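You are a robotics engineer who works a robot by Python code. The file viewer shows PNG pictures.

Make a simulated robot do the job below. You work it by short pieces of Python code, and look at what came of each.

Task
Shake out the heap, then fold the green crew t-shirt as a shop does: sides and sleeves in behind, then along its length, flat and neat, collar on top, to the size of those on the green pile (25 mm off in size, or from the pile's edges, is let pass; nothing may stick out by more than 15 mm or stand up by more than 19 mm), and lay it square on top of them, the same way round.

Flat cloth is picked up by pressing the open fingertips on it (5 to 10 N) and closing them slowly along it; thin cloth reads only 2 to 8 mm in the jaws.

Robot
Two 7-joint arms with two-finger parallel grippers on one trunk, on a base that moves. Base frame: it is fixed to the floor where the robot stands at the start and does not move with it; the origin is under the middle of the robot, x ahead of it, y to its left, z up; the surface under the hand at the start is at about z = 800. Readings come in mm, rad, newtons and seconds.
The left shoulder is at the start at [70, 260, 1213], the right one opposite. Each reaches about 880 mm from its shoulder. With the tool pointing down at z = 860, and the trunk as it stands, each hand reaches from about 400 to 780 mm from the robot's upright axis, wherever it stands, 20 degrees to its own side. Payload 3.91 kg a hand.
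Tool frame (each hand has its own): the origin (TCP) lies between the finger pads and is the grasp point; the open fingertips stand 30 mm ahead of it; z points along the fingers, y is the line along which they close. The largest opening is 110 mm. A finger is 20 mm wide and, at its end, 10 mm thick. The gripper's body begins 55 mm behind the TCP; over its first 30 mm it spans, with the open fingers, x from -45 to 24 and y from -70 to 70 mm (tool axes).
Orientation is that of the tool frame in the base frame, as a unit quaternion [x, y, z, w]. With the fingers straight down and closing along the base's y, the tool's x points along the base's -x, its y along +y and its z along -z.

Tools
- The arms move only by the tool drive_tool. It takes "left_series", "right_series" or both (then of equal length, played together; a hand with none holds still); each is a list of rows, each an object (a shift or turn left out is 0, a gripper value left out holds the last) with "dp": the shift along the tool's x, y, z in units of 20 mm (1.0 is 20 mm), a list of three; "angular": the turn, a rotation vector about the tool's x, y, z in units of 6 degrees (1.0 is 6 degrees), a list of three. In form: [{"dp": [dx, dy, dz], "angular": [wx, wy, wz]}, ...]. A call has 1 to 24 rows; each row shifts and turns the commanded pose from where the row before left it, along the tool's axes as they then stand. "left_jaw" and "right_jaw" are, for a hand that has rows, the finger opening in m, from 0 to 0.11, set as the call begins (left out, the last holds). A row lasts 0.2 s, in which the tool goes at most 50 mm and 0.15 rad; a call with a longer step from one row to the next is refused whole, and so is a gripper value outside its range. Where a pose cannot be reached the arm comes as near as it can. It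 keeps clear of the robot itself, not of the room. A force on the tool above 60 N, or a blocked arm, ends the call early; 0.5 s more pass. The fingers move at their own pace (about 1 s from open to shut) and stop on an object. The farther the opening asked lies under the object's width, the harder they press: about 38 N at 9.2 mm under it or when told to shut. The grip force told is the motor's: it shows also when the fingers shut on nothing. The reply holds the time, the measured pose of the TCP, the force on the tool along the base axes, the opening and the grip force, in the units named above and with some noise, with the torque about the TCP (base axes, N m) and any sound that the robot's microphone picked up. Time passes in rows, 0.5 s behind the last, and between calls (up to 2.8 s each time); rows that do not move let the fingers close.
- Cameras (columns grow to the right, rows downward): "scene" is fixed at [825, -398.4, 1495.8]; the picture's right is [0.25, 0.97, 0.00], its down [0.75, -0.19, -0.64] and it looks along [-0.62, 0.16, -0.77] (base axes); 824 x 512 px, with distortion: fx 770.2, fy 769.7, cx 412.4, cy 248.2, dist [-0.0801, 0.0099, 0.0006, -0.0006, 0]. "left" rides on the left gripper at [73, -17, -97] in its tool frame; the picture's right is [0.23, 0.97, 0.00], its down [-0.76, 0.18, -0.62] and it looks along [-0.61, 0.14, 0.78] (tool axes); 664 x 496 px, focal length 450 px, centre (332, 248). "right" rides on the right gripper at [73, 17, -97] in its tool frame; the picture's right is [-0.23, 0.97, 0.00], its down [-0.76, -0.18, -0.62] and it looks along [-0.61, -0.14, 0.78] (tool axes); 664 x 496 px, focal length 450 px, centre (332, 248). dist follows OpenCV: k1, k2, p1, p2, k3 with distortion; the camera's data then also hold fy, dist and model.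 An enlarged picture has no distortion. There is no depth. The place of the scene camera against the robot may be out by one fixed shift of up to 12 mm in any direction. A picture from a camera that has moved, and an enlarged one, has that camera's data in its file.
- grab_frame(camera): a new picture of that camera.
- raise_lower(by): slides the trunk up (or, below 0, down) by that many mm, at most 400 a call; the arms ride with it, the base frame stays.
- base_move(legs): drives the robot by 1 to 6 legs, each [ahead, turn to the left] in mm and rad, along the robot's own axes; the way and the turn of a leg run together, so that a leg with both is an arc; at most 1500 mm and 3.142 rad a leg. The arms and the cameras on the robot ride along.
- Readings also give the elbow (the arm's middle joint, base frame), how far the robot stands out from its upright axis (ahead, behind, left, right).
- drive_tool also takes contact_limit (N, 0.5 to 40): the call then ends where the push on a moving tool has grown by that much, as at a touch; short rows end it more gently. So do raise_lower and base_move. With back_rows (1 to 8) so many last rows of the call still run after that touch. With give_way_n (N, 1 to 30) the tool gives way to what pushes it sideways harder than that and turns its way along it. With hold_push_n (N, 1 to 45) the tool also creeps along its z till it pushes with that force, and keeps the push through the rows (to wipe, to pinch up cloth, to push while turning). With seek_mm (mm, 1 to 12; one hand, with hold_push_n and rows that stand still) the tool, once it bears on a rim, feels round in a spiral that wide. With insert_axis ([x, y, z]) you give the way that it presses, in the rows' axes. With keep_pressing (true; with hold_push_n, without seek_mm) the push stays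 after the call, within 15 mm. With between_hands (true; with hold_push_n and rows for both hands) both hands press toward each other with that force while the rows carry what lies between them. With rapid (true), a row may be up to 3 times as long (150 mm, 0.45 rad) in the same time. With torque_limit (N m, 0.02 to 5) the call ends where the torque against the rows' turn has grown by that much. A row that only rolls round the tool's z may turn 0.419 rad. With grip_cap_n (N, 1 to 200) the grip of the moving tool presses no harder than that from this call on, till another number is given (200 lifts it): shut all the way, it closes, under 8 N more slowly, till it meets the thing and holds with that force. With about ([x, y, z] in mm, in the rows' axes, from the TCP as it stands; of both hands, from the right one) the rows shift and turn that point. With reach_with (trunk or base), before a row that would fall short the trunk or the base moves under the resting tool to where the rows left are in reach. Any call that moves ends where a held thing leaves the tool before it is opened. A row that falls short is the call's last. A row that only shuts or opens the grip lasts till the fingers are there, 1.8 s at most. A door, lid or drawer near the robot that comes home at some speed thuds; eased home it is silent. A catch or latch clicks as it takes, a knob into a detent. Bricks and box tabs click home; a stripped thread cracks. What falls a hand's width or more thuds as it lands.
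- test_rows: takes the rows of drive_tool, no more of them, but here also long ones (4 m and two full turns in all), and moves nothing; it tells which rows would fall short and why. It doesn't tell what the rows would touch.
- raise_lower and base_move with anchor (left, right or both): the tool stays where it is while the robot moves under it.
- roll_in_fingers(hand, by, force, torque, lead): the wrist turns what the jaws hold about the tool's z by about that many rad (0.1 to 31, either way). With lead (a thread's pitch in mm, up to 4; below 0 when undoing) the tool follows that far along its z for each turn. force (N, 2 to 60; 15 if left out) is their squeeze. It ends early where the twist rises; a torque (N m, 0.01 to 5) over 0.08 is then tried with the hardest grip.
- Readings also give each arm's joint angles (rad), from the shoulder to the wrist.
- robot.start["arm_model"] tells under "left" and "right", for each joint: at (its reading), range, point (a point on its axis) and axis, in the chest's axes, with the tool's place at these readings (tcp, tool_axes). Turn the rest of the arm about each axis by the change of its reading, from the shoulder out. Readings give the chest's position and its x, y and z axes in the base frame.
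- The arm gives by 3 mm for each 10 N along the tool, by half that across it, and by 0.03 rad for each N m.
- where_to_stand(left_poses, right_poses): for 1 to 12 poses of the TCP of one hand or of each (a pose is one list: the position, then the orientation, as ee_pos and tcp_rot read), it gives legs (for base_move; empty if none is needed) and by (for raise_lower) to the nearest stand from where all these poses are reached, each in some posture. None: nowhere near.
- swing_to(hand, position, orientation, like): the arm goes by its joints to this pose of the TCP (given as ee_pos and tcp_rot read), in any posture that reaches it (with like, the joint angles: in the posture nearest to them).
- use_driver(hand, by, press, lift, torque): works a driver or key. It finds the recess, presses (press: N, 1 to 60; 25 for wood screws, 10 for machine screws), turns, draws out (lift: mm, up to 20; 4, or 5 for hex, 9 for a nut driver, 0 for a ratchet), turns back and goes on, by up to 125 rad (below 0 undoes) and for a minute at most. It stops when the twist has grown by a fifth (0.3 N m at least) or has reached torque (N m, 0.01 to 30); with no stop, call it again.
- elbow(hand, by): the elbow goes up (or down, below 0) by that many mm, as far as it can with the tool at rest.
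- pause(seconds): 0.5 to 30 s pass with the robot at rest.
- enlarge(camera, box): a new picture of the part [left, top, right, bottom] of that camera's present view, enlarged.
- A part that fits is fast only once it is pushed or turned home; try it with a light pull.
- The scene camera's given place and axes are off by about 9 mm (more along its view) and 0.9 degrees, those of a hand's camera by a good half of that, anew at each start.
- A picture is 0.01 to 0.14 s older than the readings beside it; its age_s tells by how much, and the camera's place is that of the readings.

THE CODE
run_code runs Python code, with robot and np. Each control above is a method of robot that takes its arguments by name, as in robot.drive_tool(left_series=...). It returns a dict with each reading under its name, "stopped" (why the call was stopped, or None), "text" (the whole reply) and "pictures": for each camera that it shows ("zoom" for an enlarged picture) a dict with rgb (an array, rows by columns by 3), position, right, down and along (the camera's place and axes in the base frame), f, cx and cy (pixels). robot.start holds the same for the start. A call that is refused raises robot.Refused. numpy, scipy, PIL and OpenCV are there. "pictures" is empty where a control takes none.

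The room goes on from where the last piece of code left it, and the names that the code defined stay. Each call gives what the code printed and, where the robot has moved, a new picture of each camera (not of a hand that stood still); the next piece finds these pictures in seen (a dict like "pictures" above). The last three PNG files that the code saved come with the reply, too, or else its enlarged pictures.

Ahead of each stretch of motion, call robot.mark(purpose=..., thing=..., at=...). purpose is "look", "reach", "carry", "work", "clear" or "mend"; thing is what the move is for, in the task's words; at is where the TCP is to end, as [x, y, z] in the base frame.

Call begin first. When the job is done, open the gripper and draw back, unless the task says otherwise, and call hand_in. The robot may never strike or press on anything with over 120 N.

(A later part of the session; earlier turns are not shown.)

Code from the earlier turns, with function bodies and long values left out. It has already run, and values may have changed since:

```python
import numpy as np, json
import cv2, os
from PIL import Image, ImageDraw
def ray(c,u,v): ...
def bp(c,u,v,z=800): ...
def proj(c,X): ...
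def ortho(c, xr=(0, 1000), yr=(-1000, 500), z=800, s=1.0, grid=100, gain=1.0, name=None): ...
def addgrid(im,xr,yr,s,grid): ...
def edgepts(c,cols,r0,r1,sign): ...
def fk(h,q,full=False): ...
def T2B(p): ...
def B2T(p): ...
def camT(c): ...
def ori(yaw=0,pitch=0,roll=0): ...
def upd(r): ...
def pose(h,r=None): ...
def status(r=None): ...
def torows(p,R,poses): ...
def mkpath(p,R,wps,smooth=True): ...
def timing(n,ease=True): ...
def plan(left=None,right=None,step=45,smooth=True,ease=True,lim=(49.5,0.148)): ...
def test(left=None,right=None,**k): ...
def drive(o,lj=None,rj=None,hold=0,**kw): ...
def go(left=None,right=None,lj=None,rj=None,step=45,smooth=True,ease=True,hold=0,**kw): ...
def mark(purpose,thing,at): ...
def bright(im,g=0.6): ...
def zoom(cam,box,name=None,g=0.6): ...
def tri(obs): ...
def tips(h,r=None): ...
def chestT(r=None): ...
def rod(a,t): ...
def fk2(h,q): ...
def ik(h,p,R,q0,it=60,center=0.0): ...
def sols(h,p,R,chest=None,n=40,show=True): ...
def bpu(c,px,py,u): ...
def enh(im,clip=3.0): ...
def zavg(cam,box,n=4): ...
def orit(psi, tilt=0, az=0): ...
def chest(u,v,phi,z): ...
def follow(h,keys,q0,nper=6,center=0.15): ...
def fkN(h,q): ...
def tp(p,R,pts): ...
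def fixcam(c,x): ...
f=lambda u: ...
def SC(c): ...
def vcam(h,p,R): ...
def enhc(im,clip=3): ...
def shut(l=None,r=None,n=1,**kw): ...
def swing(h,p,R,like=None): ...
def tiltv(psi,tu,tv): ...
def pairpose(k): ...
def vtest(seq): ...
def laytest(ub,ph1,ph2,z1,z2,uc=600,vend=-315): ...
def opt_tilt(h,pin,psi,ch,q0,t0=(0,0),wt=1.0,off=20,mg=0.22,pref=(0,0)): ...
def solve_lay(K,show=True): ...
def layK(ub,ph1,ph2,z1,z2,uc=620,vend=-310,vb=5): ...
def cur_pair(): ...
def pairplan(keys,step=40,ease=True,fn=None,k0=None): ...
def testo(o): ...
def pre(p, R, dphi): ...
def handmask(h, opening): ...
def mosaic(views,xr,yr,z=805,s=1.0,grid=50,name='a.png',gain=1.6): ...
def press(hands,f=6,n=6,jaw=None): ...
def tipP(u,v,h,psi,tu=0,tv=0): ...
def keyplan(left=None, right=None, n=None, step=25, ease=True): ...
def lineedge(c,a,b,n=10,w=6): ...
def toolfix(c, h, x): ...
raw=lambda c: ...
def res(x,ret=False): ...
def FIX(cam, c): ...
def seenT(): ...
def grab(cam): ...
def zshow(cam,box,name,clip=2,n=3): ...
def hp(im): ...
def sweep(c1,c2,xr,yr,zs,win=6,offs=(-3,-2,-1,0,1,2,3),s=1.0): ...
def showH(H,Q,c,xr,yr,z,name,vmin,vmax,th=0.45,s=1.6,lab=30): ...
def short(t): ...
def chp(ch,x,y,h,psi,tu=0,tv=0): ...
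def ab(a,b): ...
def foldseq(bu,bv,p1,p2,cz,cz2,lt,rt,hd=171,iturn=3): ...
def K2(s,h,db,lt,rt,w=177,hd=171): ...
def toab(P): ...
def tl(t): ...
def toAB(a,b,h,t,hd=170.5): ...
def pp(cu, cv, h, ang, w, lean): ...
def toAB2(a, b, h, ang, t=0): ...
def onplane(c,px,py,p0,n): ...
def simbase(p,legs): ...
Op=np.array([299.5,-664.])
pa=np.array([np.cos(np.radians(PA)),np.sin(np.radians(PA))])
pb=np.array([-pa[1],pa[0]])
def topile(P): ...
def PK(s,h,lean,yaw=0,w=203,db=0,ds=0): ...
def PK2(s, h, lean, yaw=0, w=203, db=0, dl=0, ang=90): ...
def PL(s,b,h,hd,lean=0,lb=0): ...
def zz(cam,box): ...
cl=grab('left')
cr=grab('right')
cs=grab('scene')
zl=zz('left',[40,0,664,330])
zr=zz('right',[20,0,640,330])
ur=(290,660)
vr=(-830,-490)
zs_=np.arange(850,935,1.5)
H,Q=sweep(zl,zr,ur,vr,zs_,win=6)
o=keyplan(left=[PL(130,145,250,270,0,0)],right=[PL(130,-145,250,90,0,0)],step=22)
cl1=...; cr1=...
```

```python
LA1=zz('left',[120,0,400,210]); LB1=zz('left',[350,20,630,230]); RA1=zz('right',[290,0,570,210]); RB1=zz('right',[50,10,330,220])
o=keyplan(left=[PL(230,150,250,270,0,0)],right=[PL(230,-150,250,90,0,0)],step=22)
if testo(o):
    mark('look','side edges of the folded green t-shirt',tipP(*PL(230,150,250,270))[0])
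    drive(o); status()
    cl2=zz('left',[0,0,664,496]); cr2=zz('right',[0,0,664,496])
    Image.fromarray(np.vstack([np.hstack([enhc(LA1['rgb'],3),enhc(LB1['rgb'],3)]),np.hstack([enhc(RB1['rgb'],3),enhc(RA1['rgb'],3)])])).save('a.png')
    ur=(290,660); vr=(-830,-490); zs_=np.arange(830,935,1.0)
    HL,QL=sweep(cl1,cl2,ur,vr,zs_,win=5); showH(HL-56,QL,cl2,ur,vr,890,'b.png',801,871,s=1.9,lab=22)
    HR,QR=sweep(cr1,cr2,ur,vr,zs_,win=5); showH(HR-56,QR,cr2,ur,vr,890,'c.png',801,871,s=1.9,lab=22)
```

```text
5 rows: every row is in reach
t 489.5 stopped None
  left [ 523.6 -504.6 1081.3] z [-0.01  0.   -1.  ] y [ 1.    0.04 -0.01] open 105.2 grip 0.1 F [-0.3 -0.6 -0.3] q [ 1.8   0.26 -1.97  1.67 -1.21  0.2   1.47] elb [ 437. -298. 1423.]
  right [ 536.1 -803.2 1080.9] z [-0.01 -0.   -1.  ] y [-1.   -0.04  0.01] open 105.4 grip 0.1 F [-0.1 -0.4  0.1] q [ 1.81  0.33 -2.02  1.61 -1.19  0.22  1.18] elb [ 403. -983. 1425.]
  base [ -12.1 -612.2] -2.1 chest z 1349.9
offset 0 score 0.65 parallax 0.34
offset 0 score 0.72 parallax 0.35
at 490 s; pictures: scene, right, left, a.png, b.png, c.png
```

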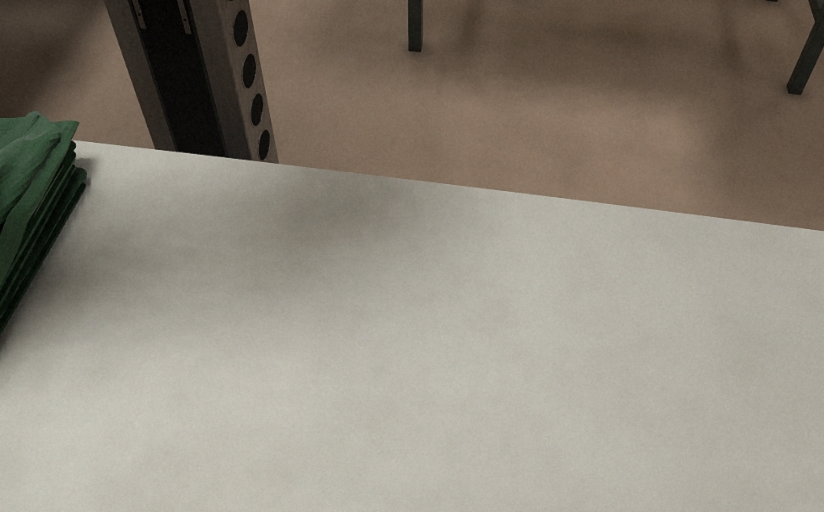

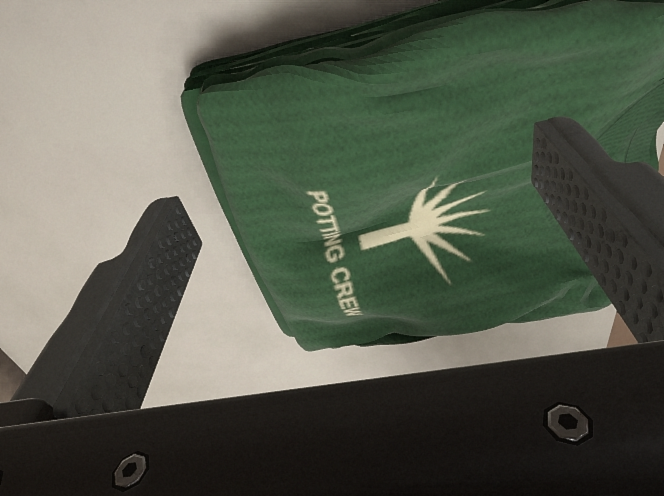

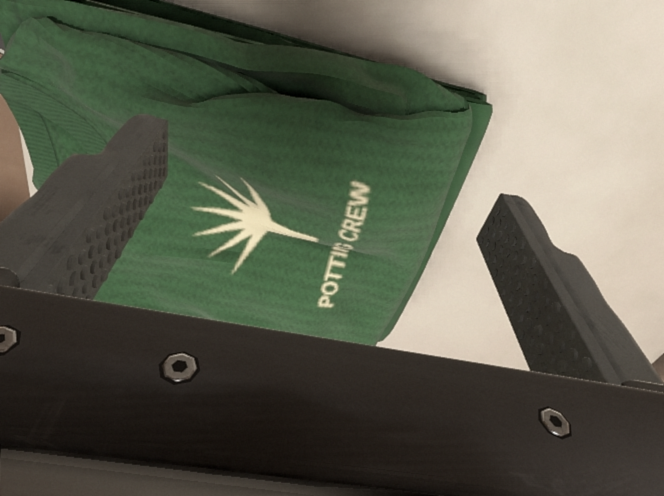

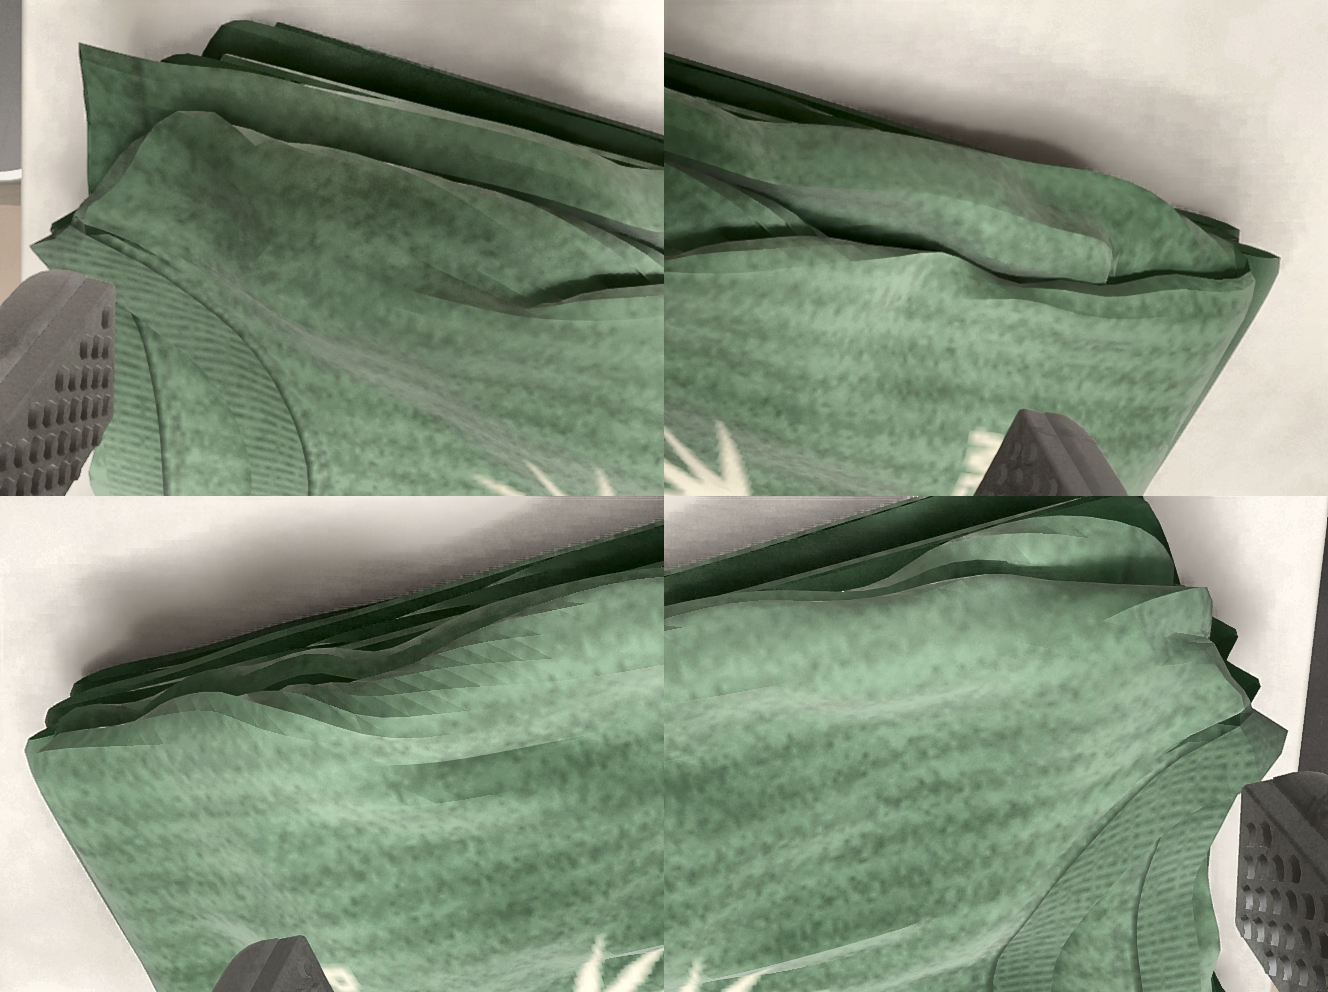

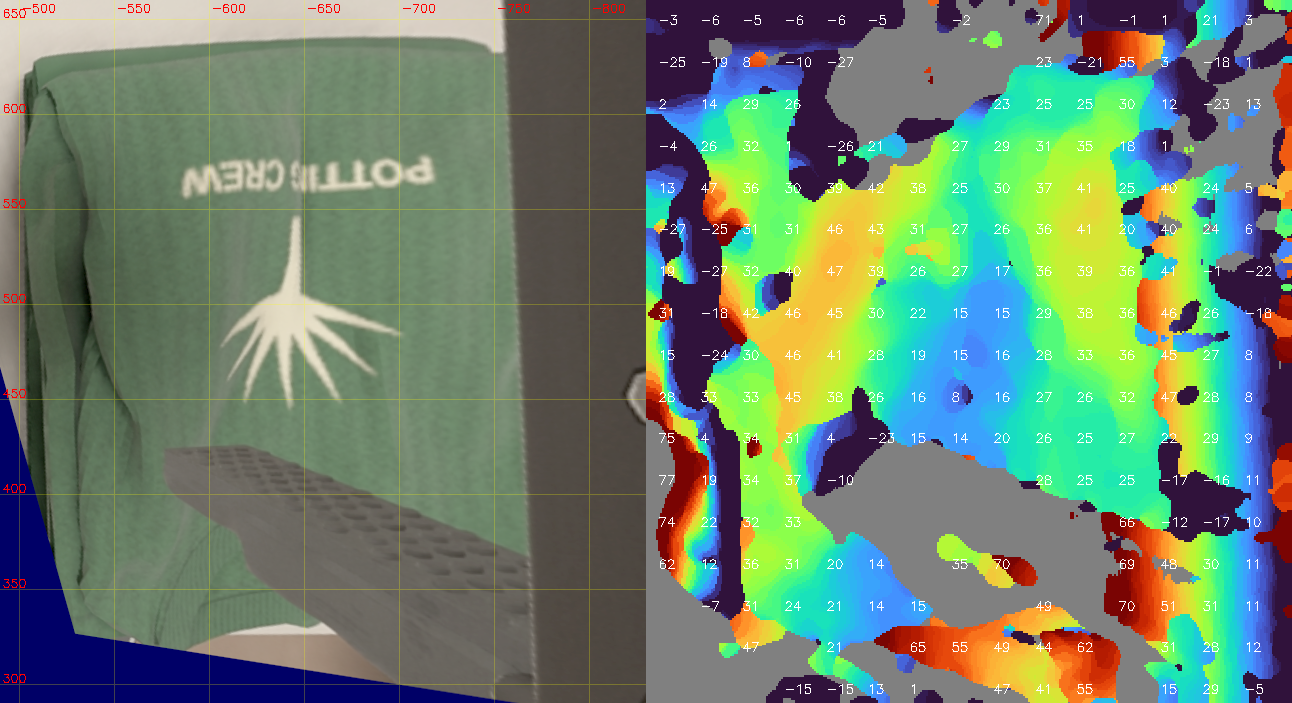

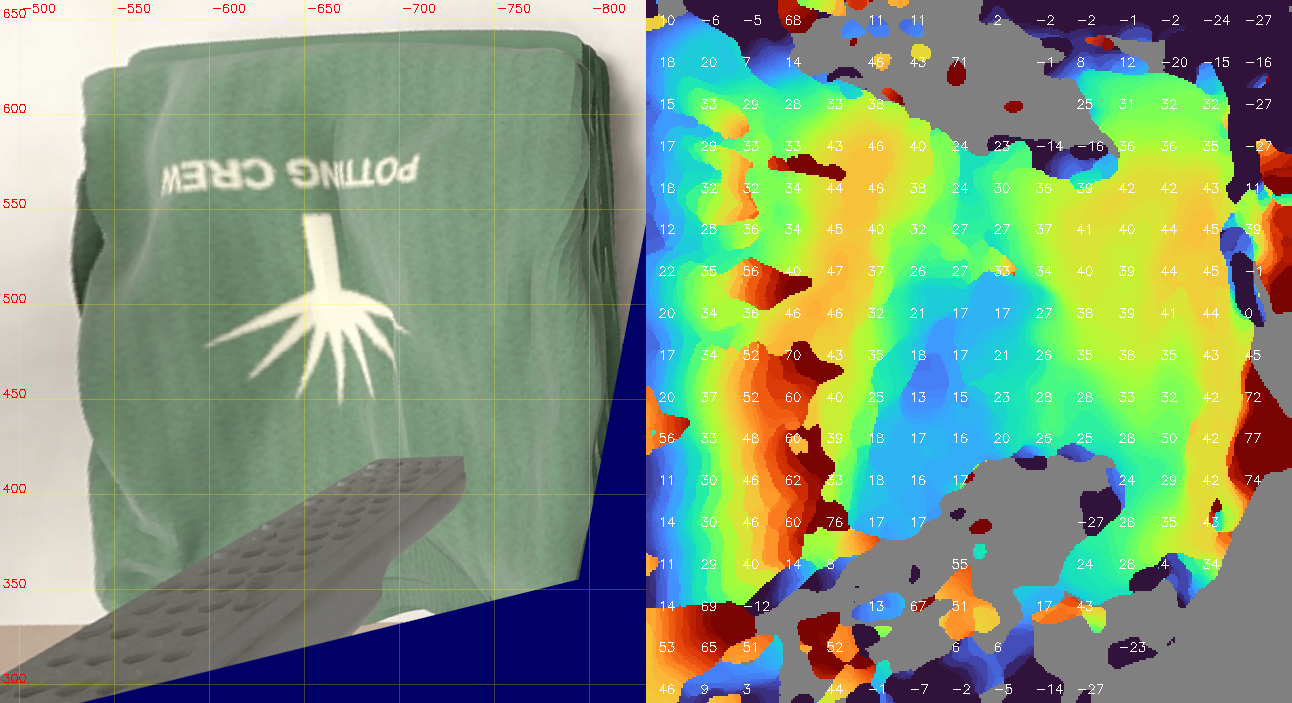

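```python
LA2=zz('left',[0,0,280,210]); LB2=zz('left',[230,10,510,220]); RB2=zz('right',[160,0,440,210]); RA2=zz('right',[384,0,664,210])
Image.fromarray(np.vstack([np.hstack([enhc(LA2['rgb'],3),enhc(LB2['rgb'],3)]),np.hstack([enhc(RB2['rgb'],3),enhc(RA2['rgb'],3)])])).save('a.png')
ur=(450,650); vr=(-600,-480); zs_=np.arange(845,915,1.0)
H,Q=sweep(LB1,LB2,ur,vr,zs_,win=3.5); showH(H-56,Q,LB2,ur,vr,885,'b.png',801,861,s=5,lab=10)
ur=(300,500)
H2,Q2=sweep(LA1,LA2,ur,vr,zs_,win=3.5); showH(H2-56,Q2,LA1,ur,vr,885,'c.png',801,861,s=5,lab=10)
```

```text
offset 0 score 0.8 parallax 0.34
offset 0 score 0.56 parallax 0.34
at 490 s; pictures: a.png, b.png, c.png
```

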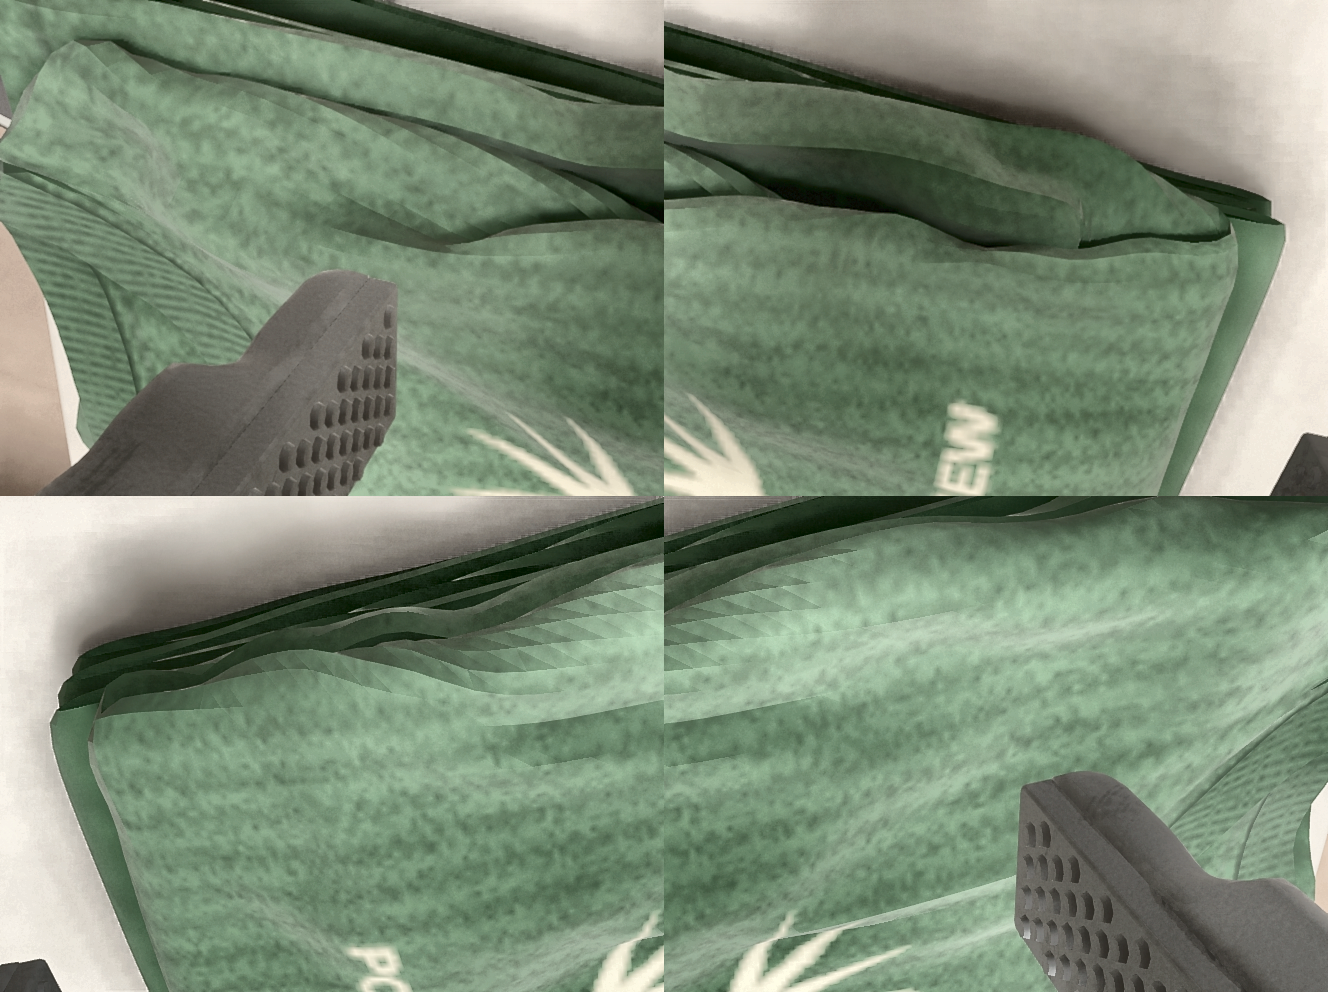

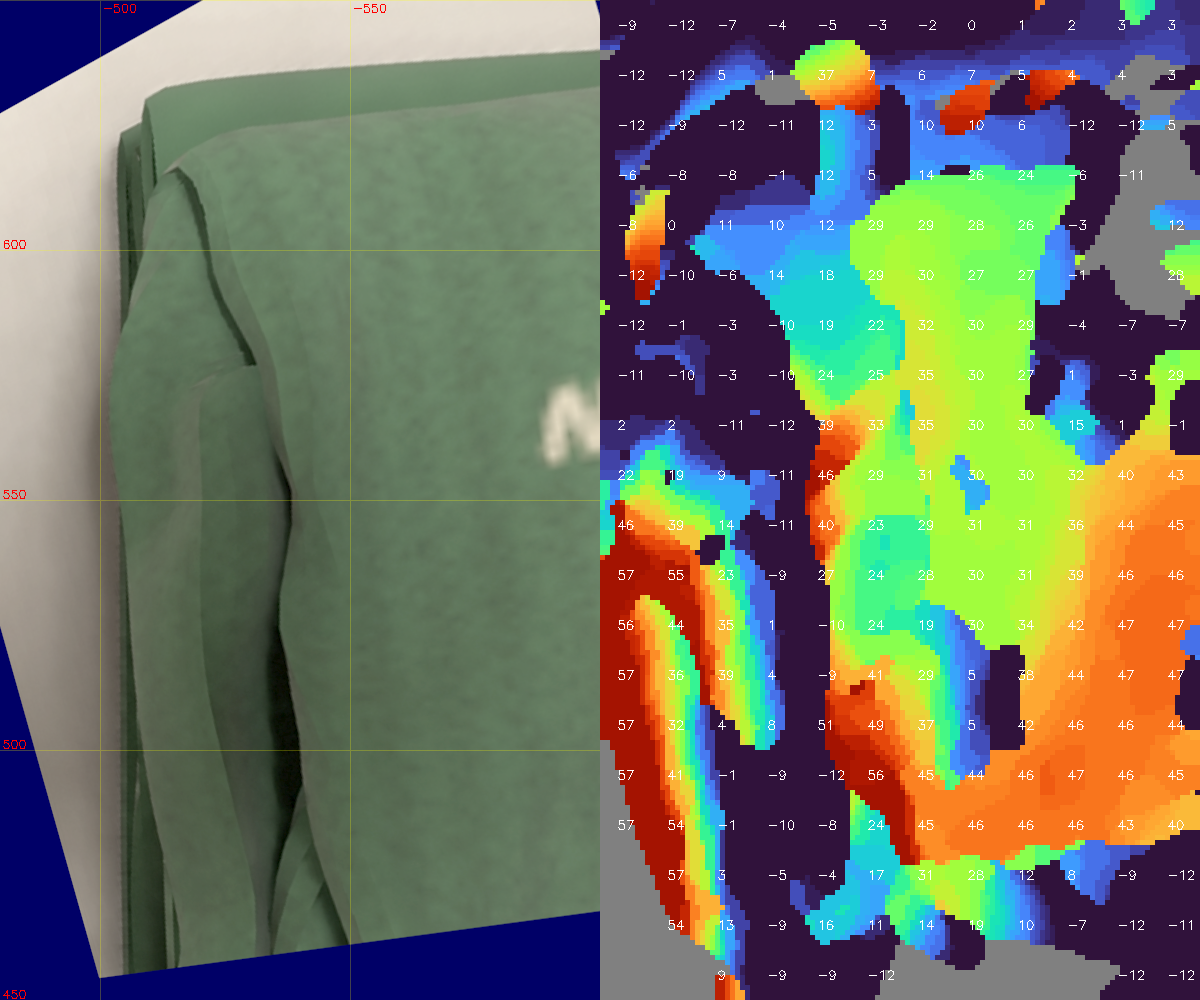

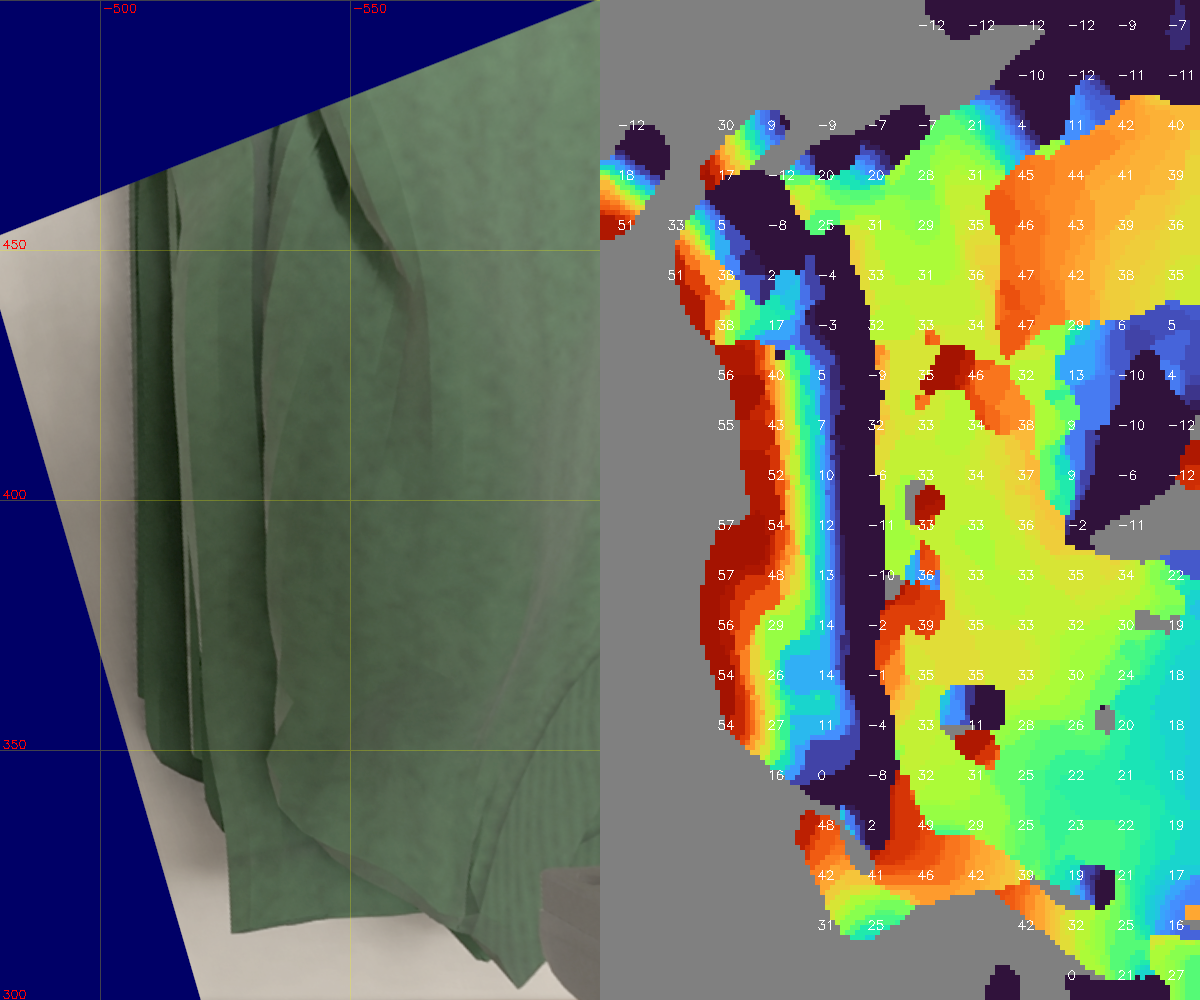

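```python
def pileview(c,z,sr=(-30,390),br=(-180,180),k=2.4,hand=None,op=105,clip=2):
    ss=np.arange(sr[1],sr[0],-1/k); bb=np.arange(br[1],br[0],-1/k); S,B=np.meshgrid(ss,bb,indexing='ij')
    P=np.stack([Op[0]+S*pa[0]+B*pb[0],Op[1]+S*pa[1]+B*pb[1],np.zeros_like(S)+z],-1)-c['position']
    d=P@c['along']; x=c['cx']+c['f']*(P@c['right'])/d; y=c['cy']+c['f']*(P@c['down'])/d
    im=cv2.remap(enhc(c['rgb'],clip),x.astype(np.float32),y.astype(np.float32),cv2.INTER_CUBIC); im=np.ascontiguousarray(im)
    for s_ in range(int(np.ceil(sr[0]/50))*50,sr[1],50):
        yy=int((sr[1]-s_)*k); ov=im.copy(); cv2.line(ov,(0,yy),(im.shape[1],yy),(255,255,0),1); im=cv2.addWeighted(ov,.35,im,.65,0); cv2.putText(im,str(s_),(2,yy-2),0,.45,(255,0,0),1)
    for b_ in range(int(np.ceil(br[0]/50))*50,br[1],50):
        xx=int((br[1]-b_)*k); ov=im.copy(); cv2.line(ov,(xx,0),(xx,im.shape[0]),(255,255,0),1); im=cv2.addWeighted(ov,.35,im,.65,0); cv2.putText(im,str(b_),(xx+2,12),0,.45,(255,0,0),1)
    return im
print([ (topile(c['position']),round(c['position'][2])) for c in (cl1,cl2,cr1,cr2)])
Image.fromarray(np.hstack([pileview(cl2,875,k=2),pileview(cr2,875,k=2)])).save('a.png')
Image.fromarray(np.hstack([pileview(cl1,868,k=2),pileview(cr1,868,k=2)])).save('b.png')
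Image.fromarray(np.hstack([pileview(cl2,850,k=2),pileview(cr2,850,k=2)])).save('c.png')
```

```text
[(array([110., 218.]), 1181), (array([213., 223.]), 1180), (array([ 118., -217.]), 1173), (array([ 221., -221.]), 1173)]
at 490 s; pictures: a.png, b.png, c.png
```

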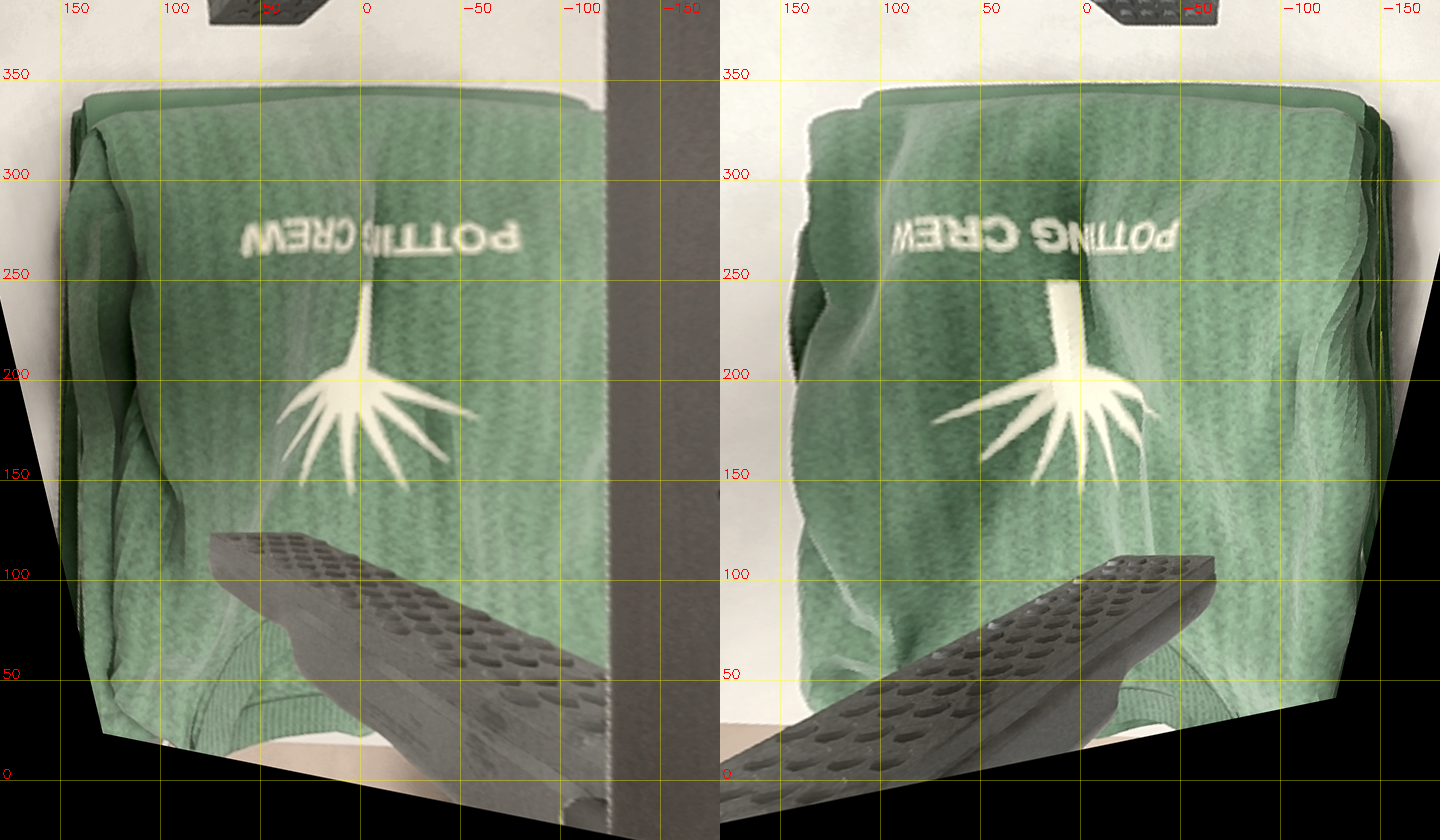

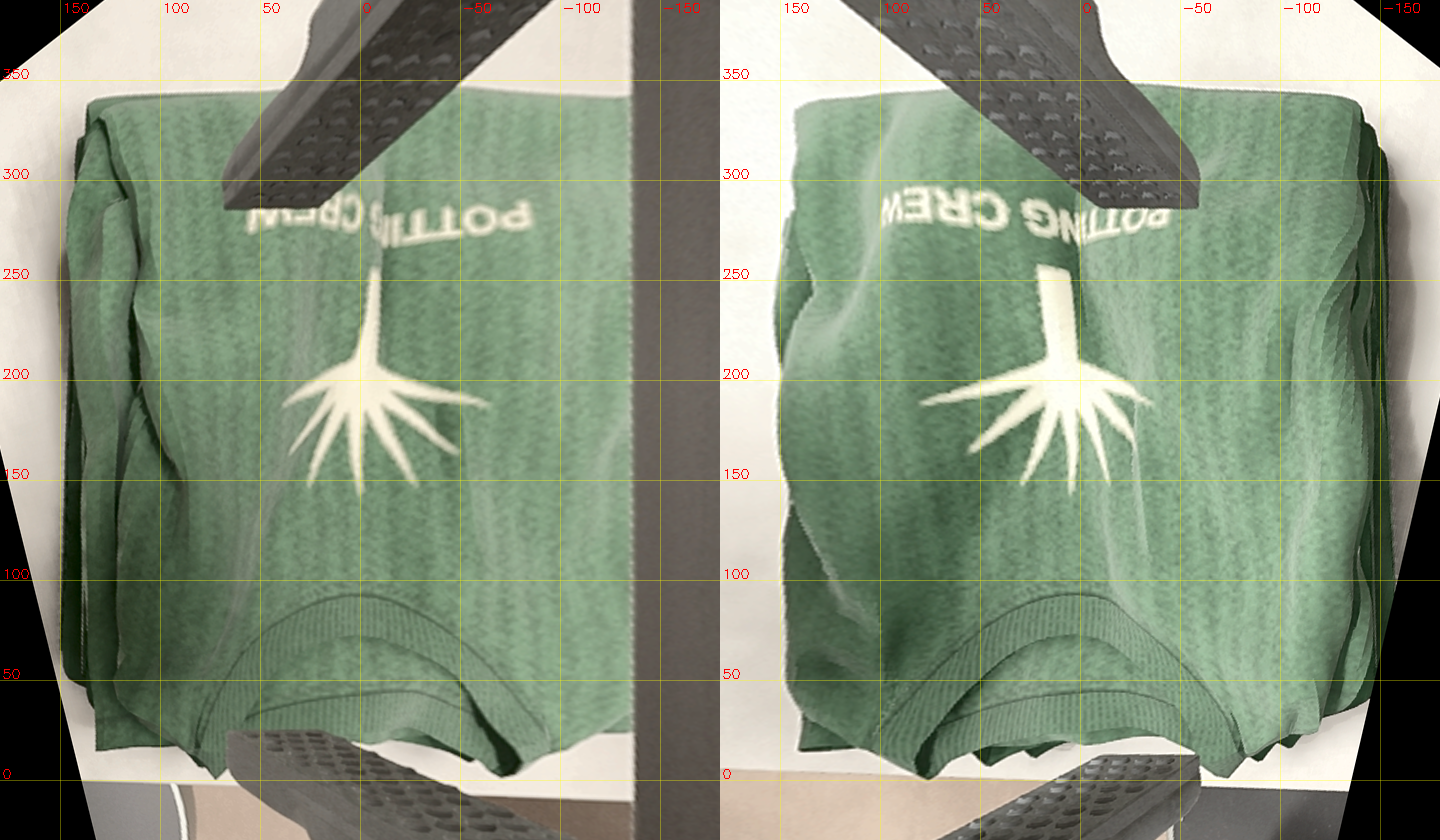

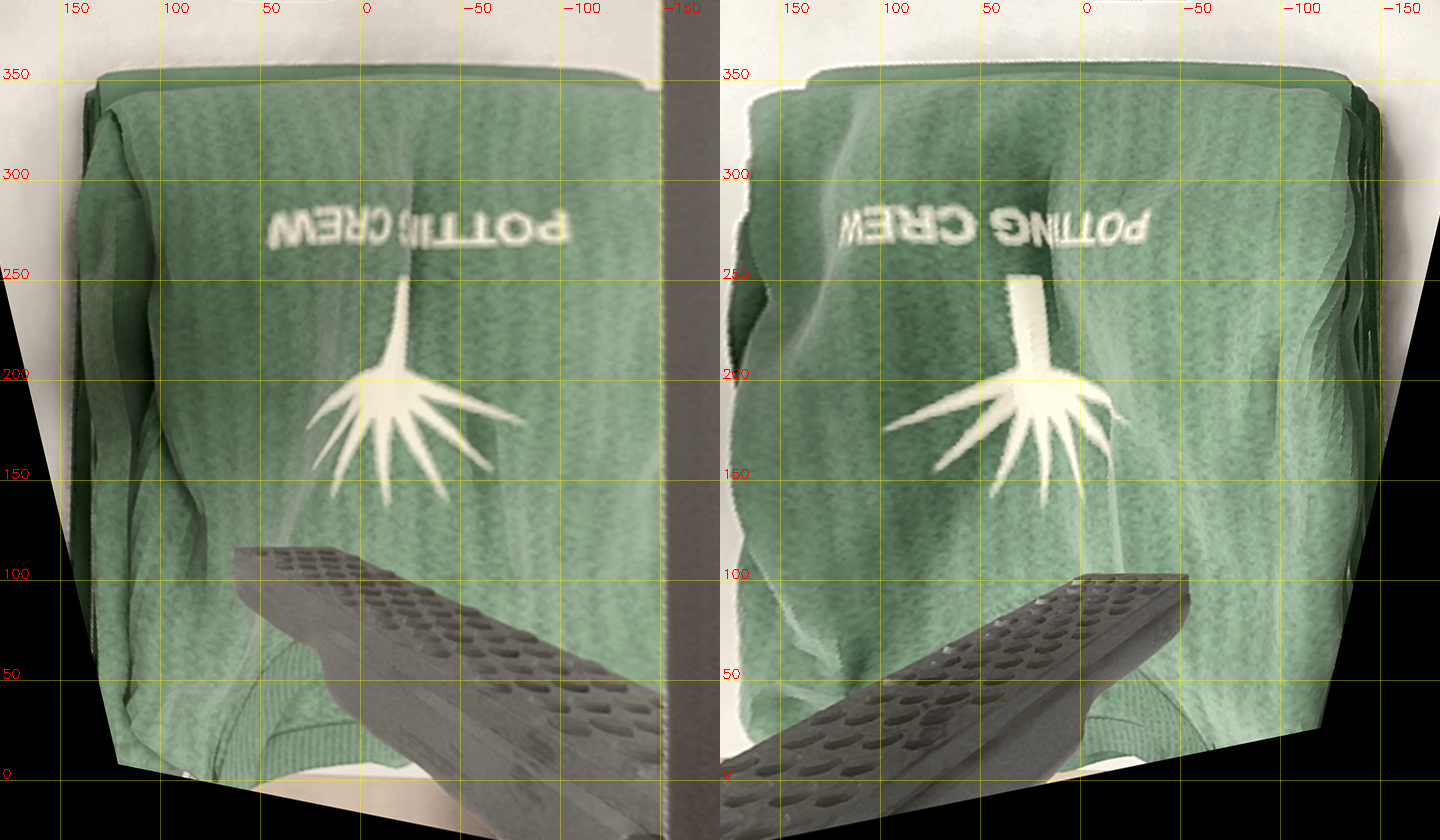

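```python
o=keyplan(left=[PL(218,150,185,225,0,-15),PL(208,131,122,180,0,-30)],step=24)
if testo(o):
    mark('mend','upper left edge of the folded green t-shirt',tipP(*PL(208,111,85,180,0,-30))[0])
    drive(o,lj=32); status()
    cl3=zz('left',[0,0,664,496])
    im=enhc(cl3['rgb'],2); im=cv2.resize(im,None,fx=2,fy=2)
    def PP(s,b,z): return np.array([*(Op+s*pa+b*pb),z])
    for (s_,b_,z_) in [(208,111,887),(208,125,879),(208,97,895),(195,121,897),(255,116,886),(267,148,872),(150,100,902),(160,127,886)]:
        x,y=proj(cl3,PP(s_,b_,z_))[:2]; cv2.circle(im,(int(2*x),int(2*y)),4,(255,0,0),-1); cv2.putText(im,'%d,%d,%d'%(s_,b_,z_),(int(2*x)+5,int(2*y)),0,.45,(255,255,0),1)
    Image.fromarray(im).save('a.png')
```

```text
13 rows: every row is in reach
t 492.5 stopped None
  left [ 502.3 -509.9  950.1] z [ 0.02 -0.5  -0.87] y [ 0.04 -0.87  0.5 ] open 32.0 grip 0.1 F [-0.3 -0.8 -0.1] q [ 1.52  0.52 -2.16  1.73 -0.47  0.03 -0.33] elb [ 414. -202. 1316.]
  right [ 536.1 -803.2 1081. ] z [-0.01 -0.   -1.  ] y [-1.   -0.04  0.01] open 105.4 grip 0.1 F [-0.3 -0.5  0. ] q [ 1.81  0.33 -2.02  1.61 -1.19  0.22  1.19] elb [ 404. -984. 1425.]
  base [ -12.1 -612.2] -2.1 chest z 1350.5
at 492 s; pictures: scene, left, a.png
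```

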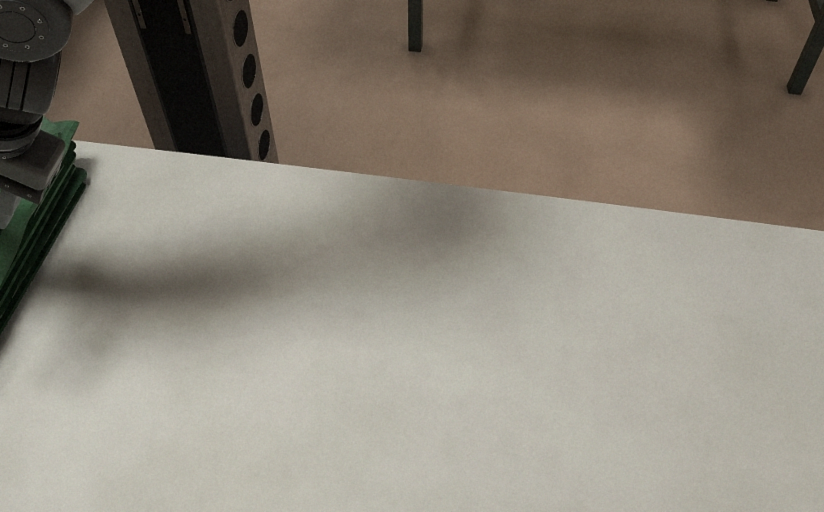

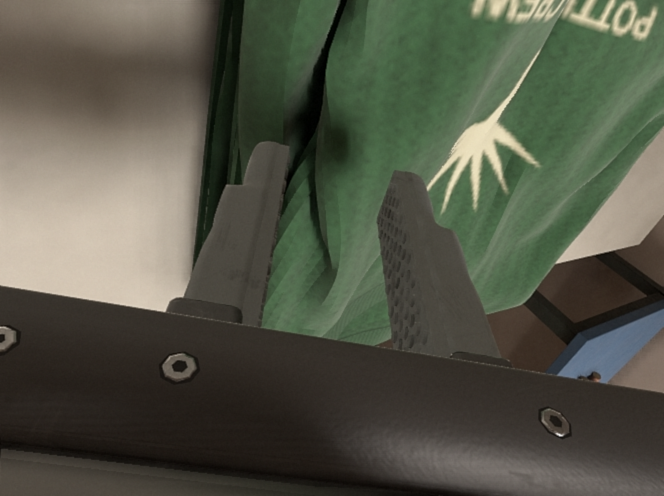

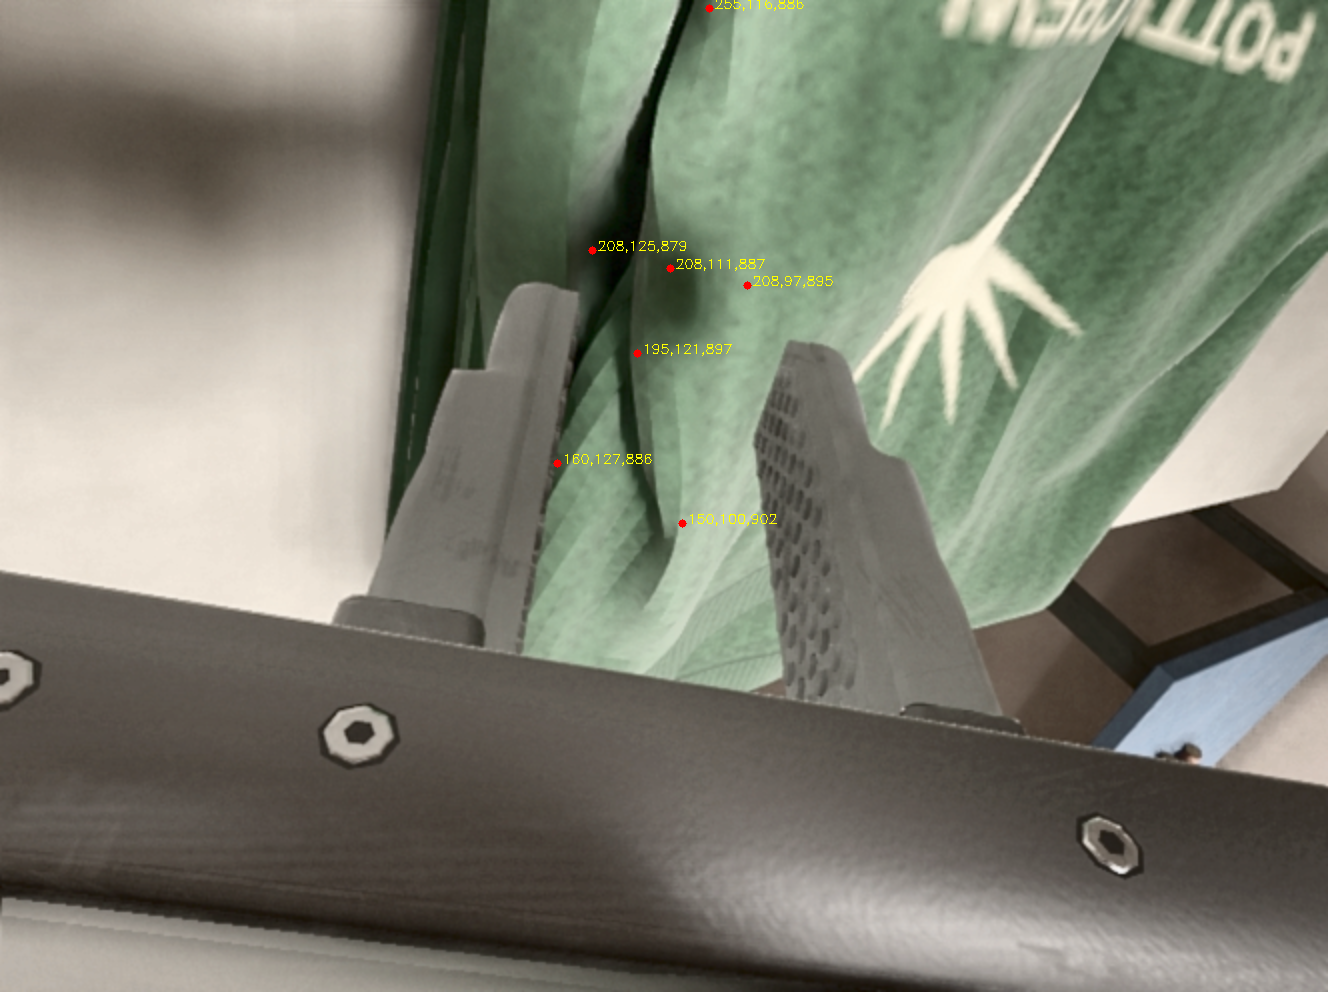

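```python
o=keyplan(left=[PL(212,109,84,180,0,-30)],step=12)
mark('mend','upper left edge of the folded green t-shirt',tipP(*PL(212,109,84,180,0,-30))[0])
drive(o); status()
c0=grab('left')
shut(l=0); status()
c1=grab('left'); c2=zz('right',[150,130,550,430])
Image.fromarray(np.hstack([enhc(c0['rgb'],2),enhc(c1['rgb'],2)])).save('a.png'); Image.fromarray(enhc(c2['rgb'],2)).save('b.png')
```

```text
t 493.9 stopped None
  left [ 505.3 -531.3  912.5] z [ 0.02 -0.5  -0.87] y [ 0.03 -0.87  0.5 ] open 32.0 grip 0.1 F [-0.2 -0.4 -0.2] q [ 1.45  0.44 -2.18  1.62 -0.42  0.03 -0.35] elb [ 421. -230. 1289.]
  right [ 536.  -803.4 1081.1] z [-0.01 -0.   -1.  ] y [-1.   -0.04  0.01] open 105.4 grip 0.1 F [-0.6 -0.6  0.1] q [ 1.81  0.33 -2.02  1.61 -1.19  0.22  1.19] elb [ 404. -984. 1425.]
  base [ -12.1 -612.2] -2.1 chest z 1349.7
t 495.3 stopped None
  left [ 505.5 -531.5  912. ] z [ 0.02 -0.5  -0.87] y [ 0.03 -0.87  0.5 ] open 2.0 grip 38.5 F [-0.6 -0.5 -0.4] q [ 1.45  0.44 -2.17  1.62 -0.42  0.03 -0.35] elb [ 421. -230. 1288.]
  right [ 536.  -803.4 1081. ] z [-0.01 -0.   -1.  ] y [-1.   -0.04  0.01] open 105.4 grip 0.2 F [-0.5 -0.6 -0.1] q [ 1.81  0.33 -2.02  1.61 -1.19  0.22  1.19] elb [ 404. -984. 1425.]
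  base [ -12.1 -612.2] -2.1 chest z 1349.7
at 495 s; pictures: scene, left, a.png, b.png
```

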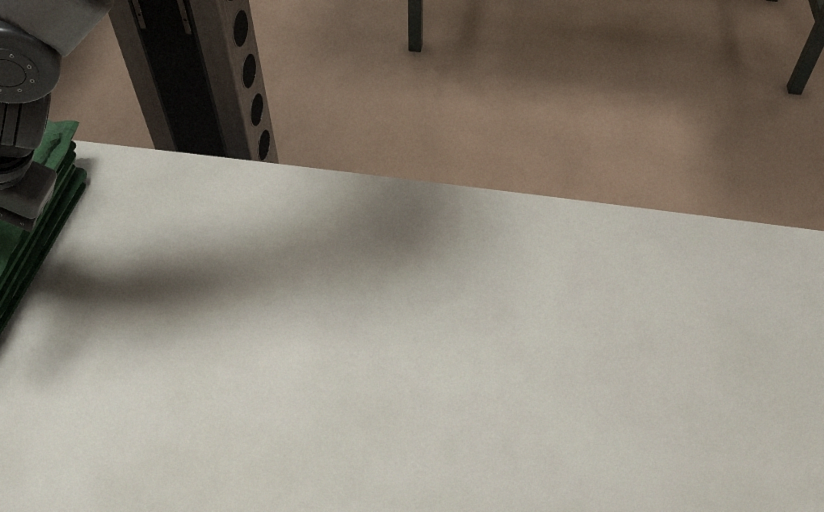

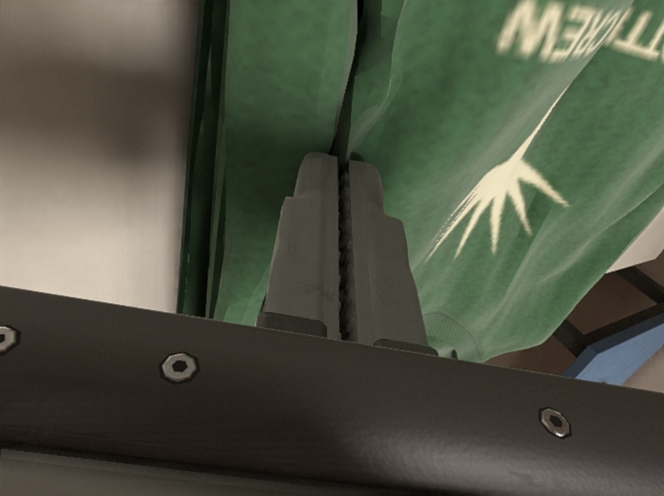

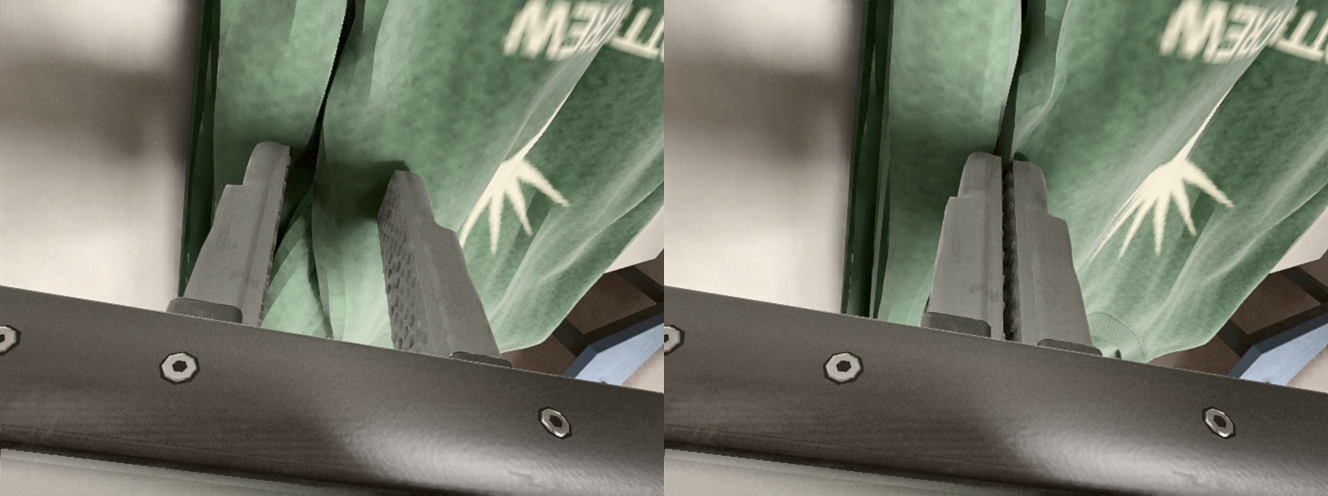

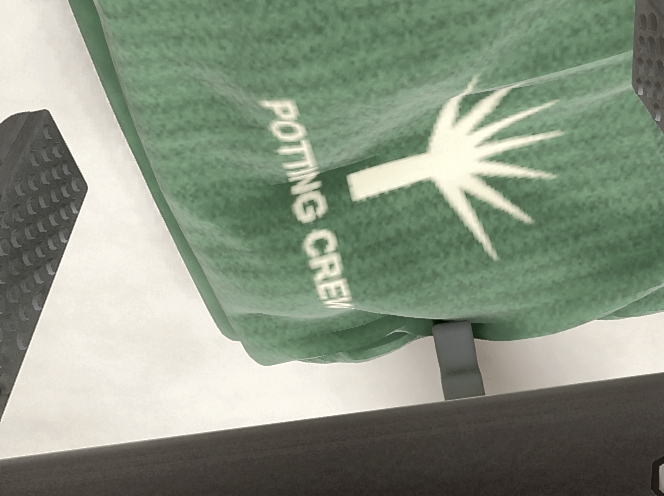

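```python
o=keyplan(left=[PL(212,112,103,180,0,-30)],step=8)
mark('mend','upper left edge of the folded green t-shirt',tipP(*PL(212,130,92,180,0,-30))[0])
drive(o); status()
c1=zz('left',[132,0,532,300]); c2=zz('right',[150,130,550,430])
Image.fromarray(np.hstack([enhc(c1['rgb'],3),enhc(c2['rgb'],2)])).save('a.png')
```

```text
t 496.4 stopped None
  left [ 506.  -527.9  931.2] z [ 0.02 -0.5  -0.87] y [ 0.03 -0.87  0.5 ] open 2.0 grip 37.9 F [-0.4 -0.7 -0.2] q [ 1.48  0.46 -2.16  1.66 -0.45  0.04 -0.34] elb [ 421. -222. 1302.]
  right [ 536.  -803.3 1081. ] z [-0.01 -0.   -1.  ] y [-1.   -0.04  0.01] open 105.4 grip 0.1 F [-0.5 -0.7  0. ] q [ 1.81  0.33 -2.02  1.61 -1.19  0.22  1.19] elb [ 404. -984. 1425.]
  base [ -12.1 -612.2] -2.1 chest z 1349.7
at 496 s; pictures: scene, left, a.png
```

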